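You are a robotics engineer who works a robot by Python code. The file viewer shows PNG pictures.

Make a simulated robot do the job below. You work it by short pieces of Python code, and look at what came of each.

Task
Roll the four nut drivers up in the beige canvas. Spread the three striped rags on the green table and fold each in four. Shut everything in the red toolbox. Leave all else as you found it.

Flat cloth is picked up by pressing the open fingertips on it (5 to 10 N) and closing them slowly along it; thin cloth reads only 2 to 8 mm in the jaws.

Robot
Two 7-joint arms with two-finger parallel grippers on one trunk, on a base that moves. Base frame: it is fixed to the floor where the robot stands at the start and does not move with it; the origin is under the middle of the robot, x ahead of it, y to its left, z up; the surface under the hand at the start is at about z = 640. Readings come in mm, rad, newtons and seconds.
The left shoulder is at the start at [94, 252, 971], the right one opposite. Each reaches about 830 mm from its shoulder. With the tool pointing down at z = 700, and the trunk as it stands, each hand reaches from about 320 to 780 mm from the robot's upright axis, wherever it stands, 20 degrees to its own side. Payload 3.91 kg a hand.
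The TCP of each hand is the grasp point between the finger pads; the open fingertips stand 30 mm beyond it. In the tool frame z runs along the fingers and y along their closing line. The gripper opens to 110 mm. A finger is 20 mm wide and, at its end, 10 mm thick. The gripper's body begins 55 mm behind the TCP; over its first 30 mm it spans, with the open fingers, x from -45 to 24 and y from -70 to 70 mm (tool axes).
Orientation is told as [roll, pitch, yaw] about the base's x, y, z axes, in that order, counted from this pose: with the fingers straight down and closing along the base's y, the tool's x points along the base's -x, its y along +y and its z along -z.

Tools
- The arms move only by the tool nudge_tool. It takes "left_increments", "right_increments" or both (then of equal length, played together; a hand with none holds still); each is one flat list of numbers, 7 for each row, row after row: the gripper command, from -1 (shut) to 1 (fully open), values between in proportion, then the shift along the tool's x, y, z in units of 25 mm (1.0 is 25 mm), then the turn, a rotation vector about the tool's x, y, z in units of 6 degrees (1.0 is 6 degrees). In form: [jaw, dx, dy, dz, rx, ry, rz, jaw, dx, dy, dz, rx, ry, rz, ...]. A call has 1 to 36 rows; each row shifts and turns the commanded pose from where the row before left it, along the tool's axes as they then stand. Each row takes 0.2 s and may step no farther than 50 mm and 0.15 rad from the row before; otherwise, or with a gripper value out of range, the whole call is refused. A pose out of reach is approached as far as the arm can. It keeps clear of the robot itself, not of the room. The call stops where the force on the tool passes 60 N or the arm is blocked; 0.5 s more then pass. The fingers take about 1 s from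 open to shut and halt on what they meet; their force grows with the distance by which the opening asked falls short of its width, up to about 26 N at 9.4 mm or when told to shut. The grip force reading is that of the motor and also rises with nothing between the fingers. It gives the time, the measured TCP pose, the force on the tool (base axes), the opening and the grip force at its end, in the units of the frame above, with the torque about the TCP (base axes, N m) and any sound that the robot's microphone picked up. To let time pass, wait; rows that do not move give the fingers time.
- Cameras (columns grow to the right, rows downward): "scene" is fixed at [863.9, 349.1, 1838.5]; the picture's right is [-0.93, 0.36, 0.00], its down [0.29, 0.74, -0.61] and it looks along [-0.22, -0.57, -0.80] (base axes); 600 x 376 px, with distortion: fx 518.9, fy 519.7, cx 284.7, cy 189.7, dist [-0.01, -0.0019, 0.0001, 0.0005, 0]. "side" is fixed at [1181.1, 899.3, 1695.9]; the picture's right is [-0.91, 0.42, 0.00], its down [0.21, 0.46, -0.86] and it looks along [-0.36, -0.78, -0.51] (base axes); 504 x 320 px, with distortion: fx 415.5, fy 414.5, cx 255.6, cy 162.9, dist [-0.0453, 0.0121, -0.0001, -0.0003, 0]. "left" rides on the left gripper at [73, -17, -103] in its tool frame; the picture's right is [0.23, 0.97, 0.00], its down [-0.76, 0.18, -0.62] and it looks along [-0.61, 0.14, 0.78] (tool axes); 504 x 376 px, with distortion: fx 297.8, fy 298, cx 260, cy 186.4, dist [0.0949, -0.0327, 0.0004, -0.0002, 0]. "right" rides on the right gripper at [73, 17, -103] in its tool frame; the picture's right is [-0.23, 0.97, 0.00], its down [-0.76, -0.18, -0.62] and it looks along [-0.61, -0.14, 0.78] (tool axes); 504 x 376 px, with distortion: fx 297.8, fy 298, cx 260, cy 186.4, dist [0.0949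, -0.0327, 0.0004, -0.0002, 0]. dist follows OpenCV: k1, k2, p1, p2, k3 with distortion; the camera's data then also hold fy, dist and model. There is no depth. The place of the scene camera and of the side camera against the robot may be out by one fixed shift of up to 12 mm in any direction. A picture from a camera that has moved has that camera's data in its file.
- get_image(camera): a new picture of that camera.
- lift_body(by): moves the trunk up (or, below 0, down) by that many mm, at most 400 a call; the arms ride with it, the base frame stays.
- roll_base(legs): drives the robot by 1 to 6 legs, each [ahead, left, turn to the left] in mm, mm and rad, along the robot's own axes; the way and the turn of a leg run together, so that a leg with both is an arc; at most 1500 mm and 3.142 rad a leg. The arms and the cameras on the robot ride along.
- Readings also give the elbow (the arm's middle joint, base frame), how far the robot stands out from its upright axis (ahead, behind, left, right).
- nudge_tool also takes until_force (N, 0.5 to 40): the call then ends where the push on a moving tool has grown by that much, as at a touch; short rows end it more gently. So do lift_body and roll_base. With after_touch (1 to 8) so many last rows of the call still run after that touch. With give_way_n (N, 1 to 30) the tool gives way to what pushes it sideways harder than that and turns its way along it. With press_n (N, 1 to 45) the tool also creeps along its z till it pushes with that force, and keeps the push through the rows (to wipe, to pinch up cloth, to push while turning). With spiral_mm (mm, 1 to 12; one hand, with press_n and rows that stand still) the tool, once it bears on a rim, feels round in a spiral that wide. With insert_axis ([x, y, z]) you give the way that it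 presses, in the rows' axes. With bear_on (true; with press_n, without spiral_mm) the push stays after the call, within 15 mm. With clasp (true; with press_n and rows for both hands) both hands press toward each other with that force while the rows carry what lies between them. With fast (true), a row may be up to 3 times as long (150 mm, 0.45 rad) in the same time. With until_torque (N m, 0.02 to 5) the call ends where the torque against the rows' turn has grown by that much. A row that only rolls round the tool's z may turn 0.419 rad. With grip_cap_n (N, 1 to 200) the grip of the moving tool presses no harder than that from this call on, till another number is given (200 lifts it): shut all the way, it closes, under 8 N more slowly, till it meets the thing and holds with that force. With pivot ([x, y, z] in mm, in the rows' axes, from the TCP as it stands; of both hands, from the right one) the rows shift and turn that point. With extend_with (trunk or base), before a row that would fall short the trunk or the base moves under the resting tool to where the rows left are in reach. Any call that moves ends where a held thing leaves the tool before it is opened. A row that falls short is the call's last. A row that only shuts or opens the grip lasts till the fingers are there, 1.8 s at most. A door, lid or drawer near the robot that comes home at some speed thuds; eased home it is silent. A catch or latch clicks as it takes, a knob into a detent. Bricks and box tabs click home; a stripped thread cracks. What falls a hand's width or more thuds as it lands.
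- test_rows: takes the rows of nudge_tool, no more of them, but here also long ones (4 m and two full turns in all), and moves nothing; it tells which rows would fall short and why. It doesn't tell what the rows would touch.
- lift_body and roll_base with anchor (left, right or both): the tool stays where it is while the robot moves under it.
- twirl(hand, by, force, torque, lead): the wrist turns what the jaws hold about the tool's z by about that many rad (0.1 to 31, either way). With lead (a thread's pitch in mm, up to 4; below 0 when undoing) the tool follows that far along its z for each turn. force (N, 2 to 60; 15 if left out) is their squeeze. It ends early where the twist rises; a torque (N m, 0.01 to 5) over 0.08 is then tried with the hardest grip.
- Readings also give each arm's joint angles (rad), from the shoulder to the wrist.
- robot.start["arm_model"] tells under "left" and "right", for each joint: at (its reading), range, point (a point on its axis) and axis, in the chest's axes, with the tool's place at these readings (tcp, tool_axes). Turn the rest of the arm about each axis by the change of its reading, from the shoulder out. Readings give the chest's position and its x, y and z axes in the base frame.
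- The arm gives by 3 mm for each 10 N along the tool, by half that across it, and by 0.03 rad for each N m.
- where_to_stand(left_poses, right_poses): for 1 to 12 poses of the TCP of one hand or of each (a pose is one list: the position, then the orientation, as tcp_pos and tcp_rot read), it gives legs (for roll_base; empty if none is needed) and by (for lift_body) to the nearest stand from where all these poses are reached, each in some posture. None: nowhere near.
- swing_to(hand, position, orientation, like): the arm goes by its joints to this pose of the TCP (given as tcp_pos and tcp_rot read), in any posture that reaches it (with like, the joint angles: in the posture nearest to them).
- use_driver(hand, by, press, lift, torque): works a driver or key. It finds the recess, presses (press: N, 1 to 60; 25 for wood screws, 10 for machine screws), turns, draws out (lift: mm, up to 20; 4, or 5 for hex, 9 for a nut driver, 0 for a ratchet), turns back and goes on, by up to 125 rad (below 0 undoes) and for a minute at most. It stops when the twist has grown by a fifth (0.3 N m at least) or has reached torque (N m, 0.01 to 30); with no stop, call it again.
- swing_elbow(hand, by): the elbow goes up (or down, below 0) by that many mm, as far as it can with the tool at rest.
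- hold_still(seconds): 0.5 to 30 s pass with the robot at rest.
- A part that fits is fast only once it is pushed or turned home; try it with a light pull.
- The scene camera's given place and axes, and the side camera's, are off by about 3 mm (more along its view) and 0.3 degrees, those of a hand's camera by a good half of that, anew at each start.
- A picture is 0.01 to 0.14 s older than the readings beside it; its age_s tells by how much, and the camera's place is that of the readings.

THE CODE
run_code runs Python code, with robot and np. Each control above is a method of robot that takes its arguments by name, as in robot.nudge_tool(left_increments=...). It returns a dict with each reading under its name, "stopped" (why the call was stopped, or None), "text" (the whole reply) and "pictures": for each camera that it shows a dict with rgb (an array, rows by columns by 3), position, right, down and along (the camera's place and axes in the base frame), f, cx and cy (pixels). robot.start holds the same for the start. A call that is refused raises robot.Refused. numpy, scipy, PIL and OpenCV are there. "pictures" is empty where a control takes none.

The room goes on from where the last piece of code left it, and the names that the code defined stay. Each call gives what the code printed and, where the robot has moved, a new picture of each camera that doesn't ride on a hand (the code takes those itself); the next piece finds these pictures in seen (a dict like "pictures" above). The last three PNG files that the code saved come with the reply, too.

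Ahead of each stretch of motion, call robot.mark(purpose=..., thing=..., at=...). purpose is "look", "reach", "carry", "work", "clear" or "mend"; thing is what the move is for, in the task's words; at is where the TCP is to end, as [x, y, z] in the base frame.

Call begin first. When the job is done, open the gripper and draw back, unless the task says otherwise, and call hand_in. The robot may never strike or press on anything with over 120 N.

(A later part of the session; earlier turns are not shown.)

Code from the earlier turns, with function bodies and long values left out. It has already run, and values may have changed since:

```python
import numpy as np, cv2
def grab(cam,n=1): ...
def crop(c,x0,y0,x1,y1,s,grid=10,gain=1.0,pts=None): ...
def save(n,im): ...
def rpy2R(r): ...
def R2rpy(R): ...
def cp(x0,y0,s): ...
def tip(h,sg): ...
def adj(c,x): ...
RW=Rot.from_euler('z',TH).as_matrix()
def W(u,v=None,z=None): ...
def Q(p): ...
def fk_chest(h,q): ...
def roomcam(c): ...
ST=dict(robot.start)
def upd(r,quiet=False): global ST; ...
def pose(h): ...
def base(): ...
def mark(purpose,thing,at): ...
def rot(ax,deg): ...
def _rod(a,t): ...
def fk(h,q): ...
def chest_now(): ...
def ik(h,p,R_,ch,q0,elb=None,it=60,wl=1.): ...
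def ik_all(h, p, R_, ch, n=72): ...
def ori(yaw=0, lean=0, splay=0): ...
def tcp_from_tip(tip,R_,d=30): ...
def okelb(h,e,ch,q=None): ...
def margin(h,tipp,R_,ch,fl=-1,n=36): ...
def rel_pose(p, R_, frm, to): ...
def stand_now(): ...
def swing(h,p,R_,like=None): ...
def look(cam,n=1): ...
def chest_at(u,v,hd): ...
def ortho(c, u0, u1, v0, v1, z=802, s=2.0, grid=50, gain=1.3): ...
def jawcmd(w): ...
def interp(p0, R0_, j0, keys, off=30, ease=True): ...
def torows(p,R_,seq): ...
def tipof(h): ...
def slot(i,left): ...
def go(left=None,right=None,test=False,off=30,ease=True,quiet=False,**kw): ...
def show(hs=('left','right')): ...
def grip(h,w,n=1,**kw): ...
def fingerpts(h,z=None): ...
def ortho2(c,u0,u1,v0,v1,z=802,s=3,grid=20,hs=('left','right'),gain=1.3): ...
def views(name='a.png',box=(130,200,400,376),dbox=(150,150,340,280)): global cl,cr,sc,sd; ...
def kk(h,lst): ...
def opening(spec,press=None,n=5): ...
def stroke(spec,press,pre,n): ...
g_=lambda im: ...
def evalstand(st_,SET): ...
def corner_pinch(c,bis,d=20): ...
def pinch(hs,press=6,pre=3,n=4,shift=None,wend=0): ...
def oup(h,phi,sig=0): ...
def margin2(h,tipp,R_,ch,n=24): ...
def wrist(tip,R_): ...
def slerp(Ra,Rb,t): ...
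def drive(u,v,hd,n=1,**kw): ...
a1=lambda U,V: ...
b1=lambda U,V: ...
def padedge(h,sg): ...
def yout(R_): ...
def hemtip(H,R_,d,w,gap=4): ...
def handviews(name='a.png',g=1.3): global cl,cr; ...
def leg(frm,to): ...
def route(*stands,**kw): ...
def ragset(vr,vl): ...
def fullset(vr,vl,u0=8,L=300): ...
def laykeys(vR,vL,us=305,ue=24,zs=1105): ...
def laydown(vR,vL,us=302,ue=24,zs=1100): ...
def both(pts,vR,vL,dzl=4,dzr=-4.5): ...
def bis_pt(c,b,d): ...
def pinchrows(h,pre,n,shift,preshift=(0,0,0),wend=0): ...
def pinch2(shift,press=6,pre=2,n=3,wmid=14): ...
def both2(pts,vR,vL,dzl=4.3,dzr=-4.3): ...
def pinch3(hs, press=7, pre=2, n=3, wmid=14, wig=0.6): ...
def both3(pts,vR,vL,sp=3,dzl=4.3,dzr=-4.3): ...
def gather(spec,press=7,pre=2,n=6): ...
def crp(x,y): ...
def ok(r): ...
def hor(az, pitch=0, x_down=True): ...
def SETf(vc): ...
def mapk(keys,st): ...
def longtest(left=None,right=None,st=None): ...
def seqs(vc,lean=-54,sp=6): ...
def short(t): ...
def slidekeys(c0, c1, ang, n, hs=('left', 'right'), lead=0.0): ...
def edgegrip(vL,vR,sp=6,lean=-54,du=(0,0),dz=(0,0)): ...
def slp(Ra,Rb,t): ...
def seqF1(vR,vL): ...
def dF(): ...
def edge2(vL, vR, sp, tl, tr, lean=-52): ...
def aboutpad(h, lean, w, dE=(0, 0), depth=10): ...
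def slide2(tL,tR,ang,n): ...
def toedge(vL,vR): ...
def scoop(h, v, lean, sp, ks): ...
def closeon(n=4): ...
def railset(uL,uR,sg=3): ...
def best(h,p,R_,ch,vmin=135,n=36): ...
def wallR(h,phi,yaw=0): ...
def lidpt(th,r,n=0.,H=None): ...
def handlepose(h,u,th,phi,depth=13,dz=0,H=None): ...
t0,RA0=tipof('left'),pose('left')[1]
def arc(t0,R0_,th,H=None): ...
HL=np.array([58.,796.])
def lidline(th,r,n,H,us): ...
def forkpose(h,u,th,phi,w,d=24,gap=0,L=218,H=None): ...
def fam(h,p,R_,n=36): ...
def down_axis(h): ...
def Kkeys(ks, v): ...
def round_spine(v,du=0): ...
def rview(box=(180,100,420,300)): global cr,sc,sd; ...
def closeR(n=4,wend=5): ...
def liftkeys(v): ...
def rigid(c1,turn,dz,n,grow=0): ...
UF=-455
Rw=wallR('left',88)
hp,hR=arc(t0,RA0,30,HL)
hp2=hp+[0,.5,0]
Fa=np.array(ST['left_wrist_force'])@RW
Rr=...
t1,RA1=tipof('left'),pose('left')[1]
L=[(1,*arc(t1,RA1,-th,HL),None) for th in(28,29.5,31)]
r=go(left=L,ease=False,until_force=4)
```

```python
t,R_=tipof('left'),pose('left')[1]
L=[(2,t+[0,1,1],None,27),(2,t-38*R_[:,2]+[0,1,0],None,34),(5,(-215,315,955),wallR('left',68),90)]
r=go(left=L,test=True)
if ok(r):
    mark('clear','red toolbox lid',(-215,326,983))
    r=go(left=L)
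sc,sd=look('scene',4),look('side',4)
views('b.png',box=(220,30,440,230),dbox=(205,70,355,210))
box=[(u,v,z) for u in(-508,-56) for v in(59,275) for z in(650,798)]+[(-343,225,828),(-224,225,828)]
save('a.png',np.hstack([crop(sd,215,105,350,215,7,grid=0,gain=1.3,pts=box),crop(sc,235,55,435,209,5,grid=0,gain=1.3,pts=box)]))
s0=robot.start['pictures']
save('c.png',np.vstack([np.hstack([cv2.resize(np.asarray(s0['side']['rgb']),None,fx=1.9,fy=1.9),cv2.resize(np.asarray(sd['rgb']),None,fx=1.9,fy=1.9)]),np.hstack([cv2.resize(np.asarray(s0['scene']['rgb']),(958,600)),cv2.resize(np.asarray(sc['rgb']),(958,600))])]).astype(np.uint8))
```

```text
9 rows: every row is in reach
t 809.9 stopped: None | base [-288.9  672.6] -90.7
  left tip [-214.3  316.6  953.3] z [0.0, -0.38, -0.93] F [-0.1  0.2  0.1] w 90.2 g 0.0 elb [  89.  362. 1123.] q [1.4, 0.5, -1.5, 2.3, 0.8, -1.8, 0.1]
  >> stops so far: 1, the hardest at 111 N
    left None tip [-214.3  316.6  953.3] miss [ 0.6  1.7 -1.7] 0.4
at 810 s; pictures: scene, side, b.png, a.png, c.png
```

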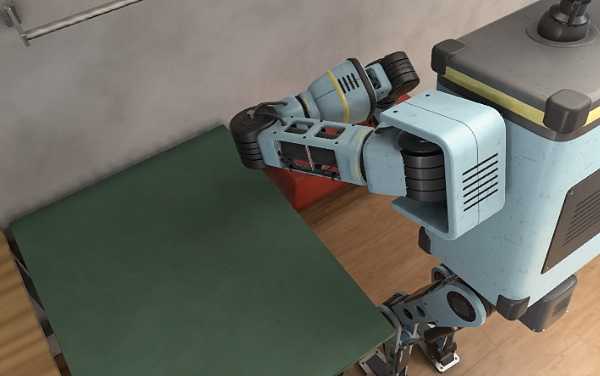

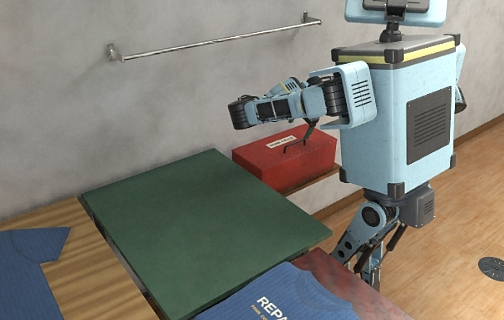

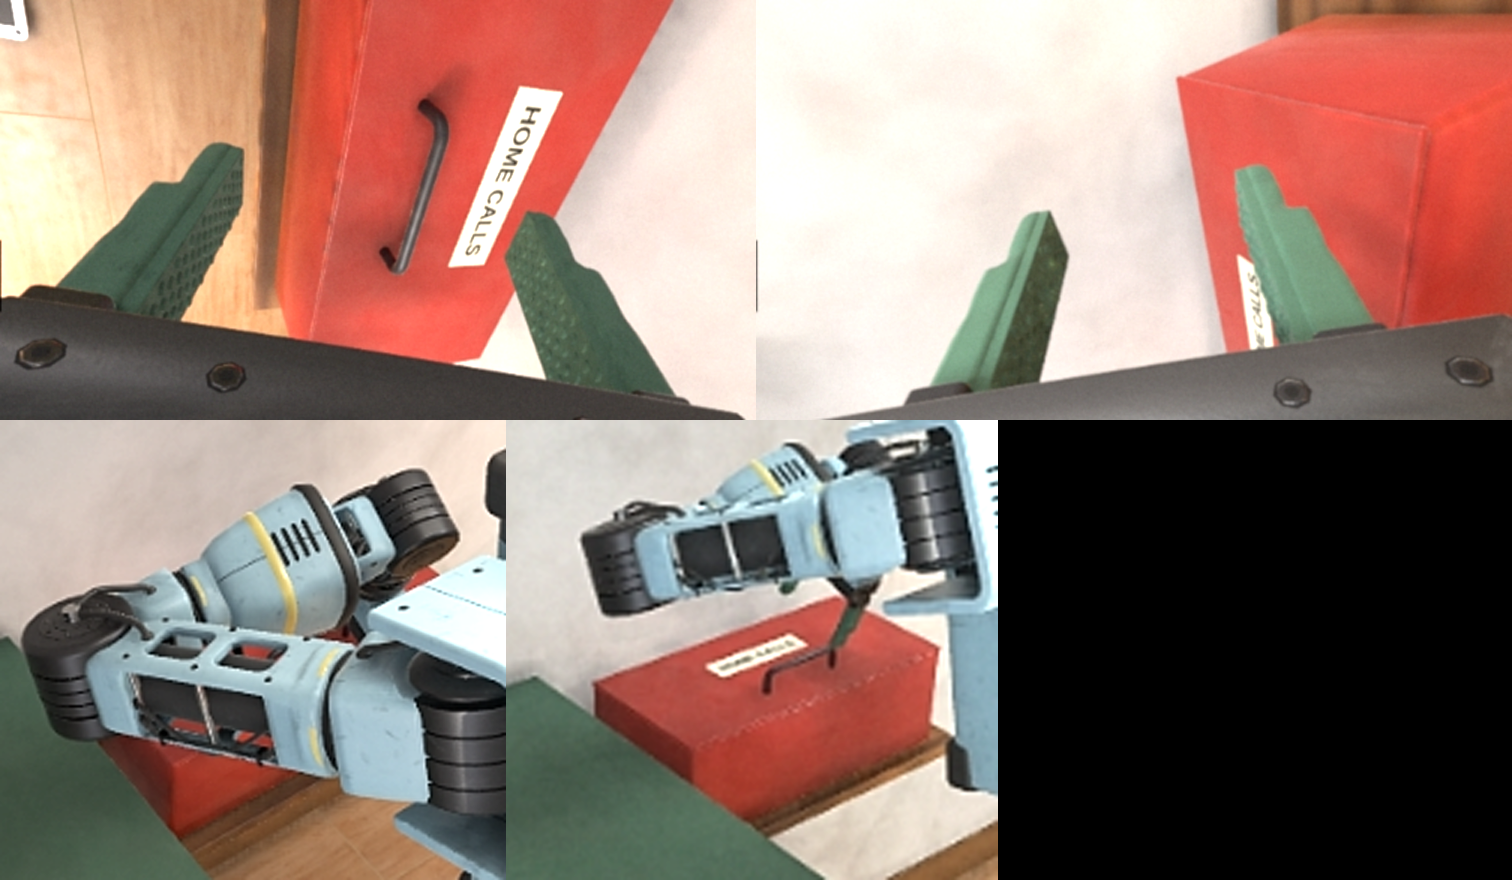

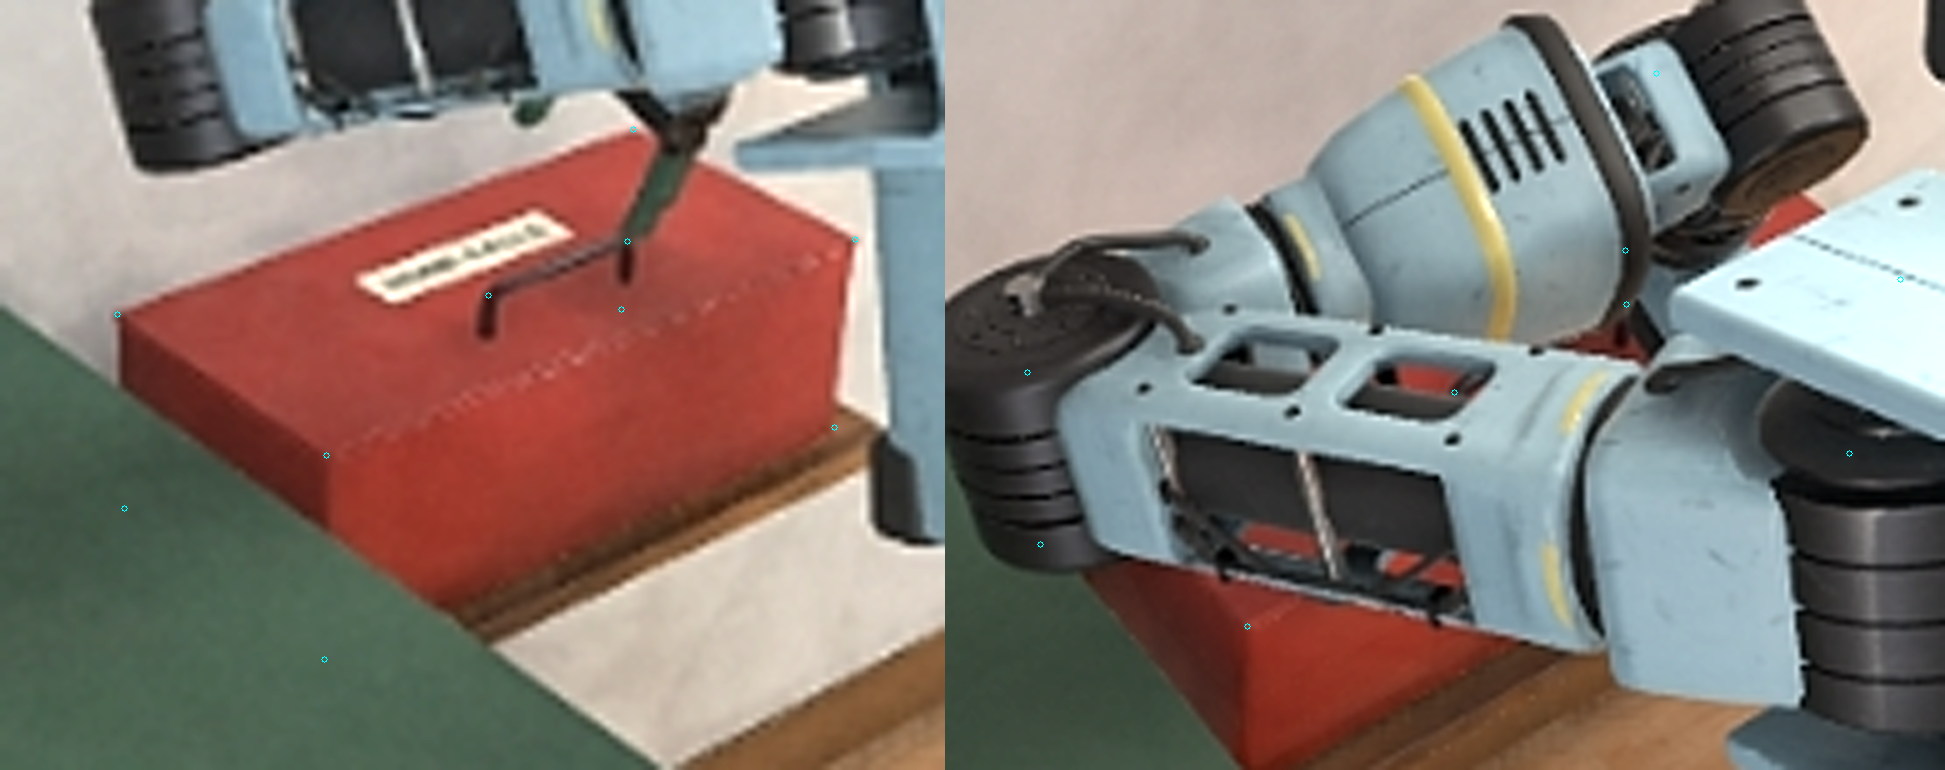

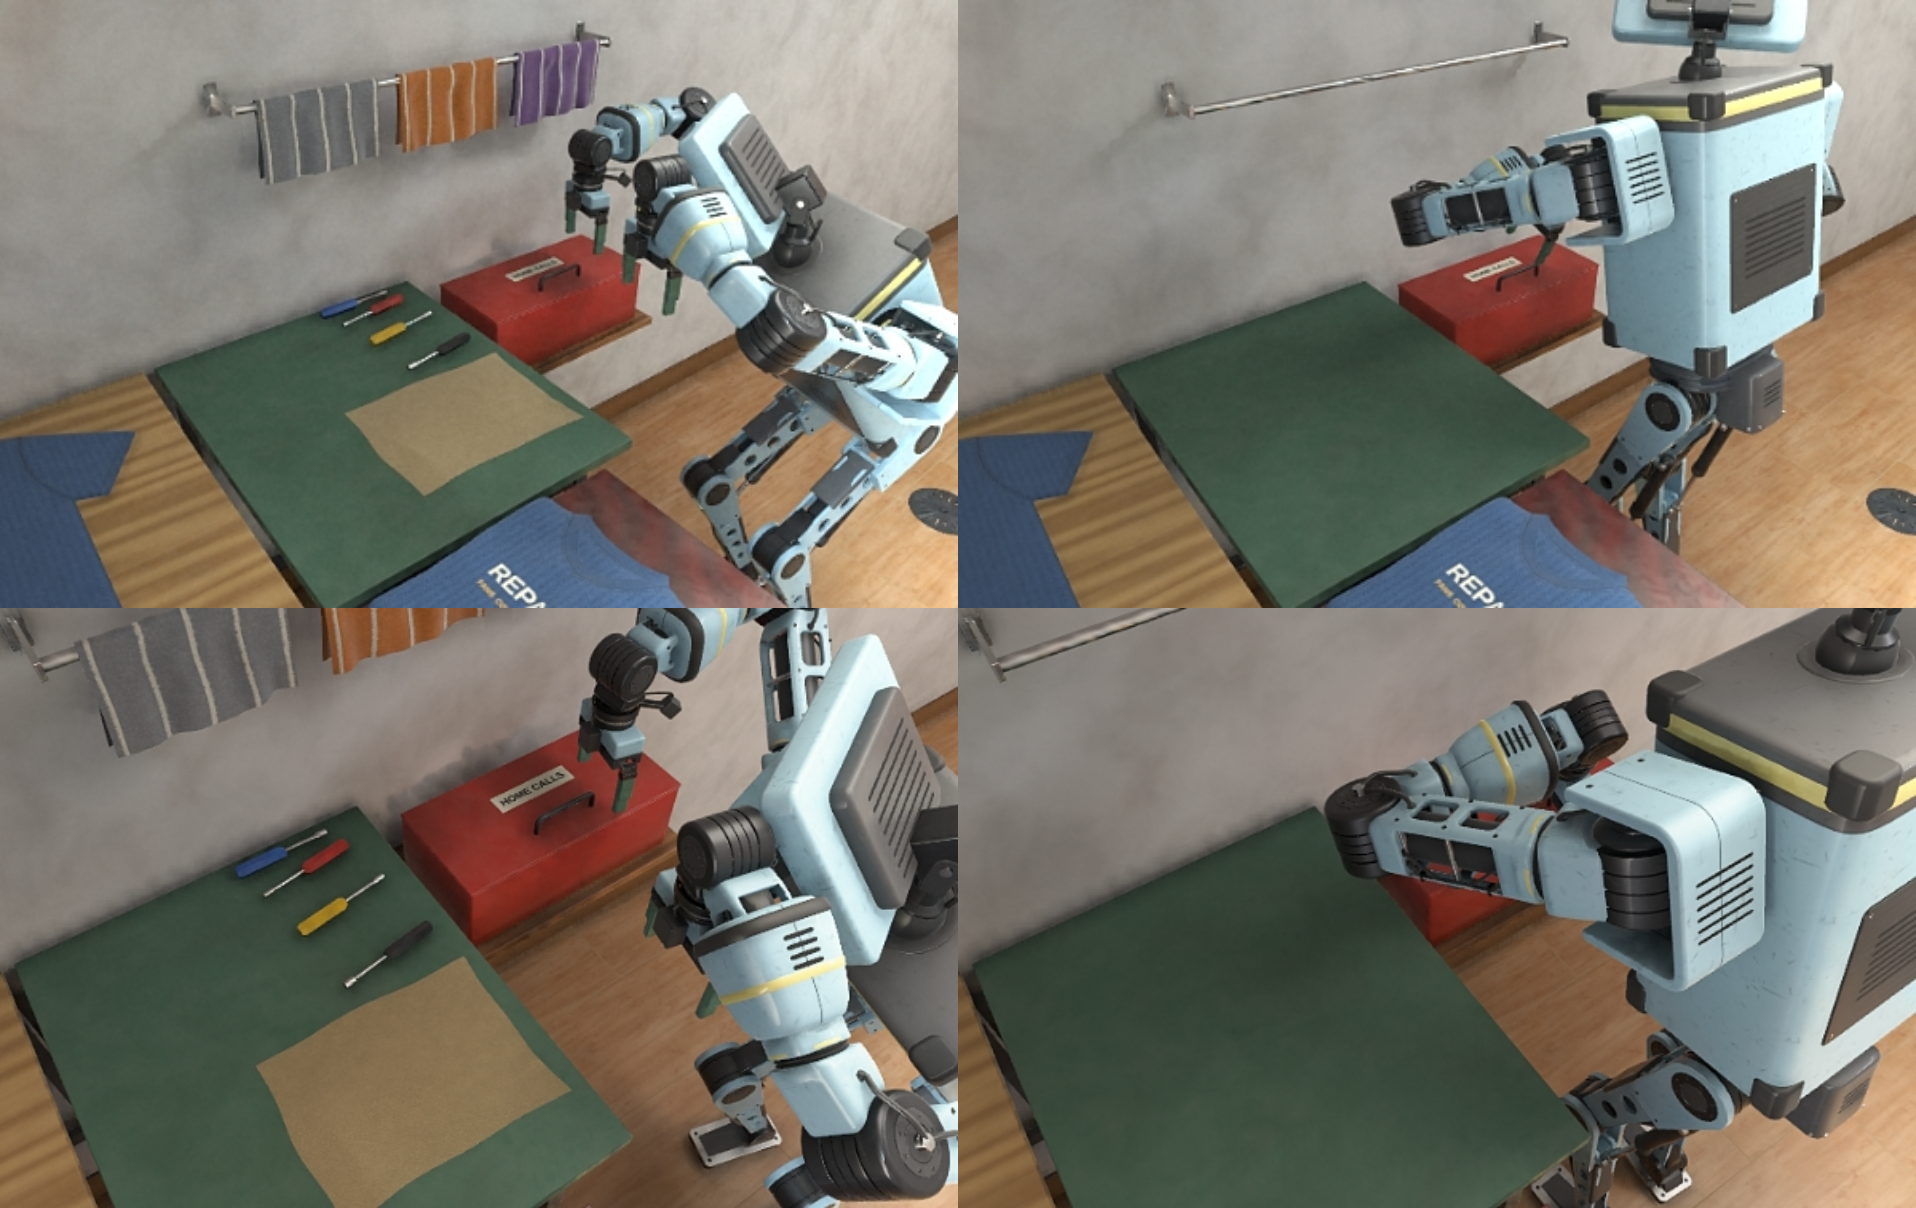

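Request:
hand_in()

```text
Handed in.
```

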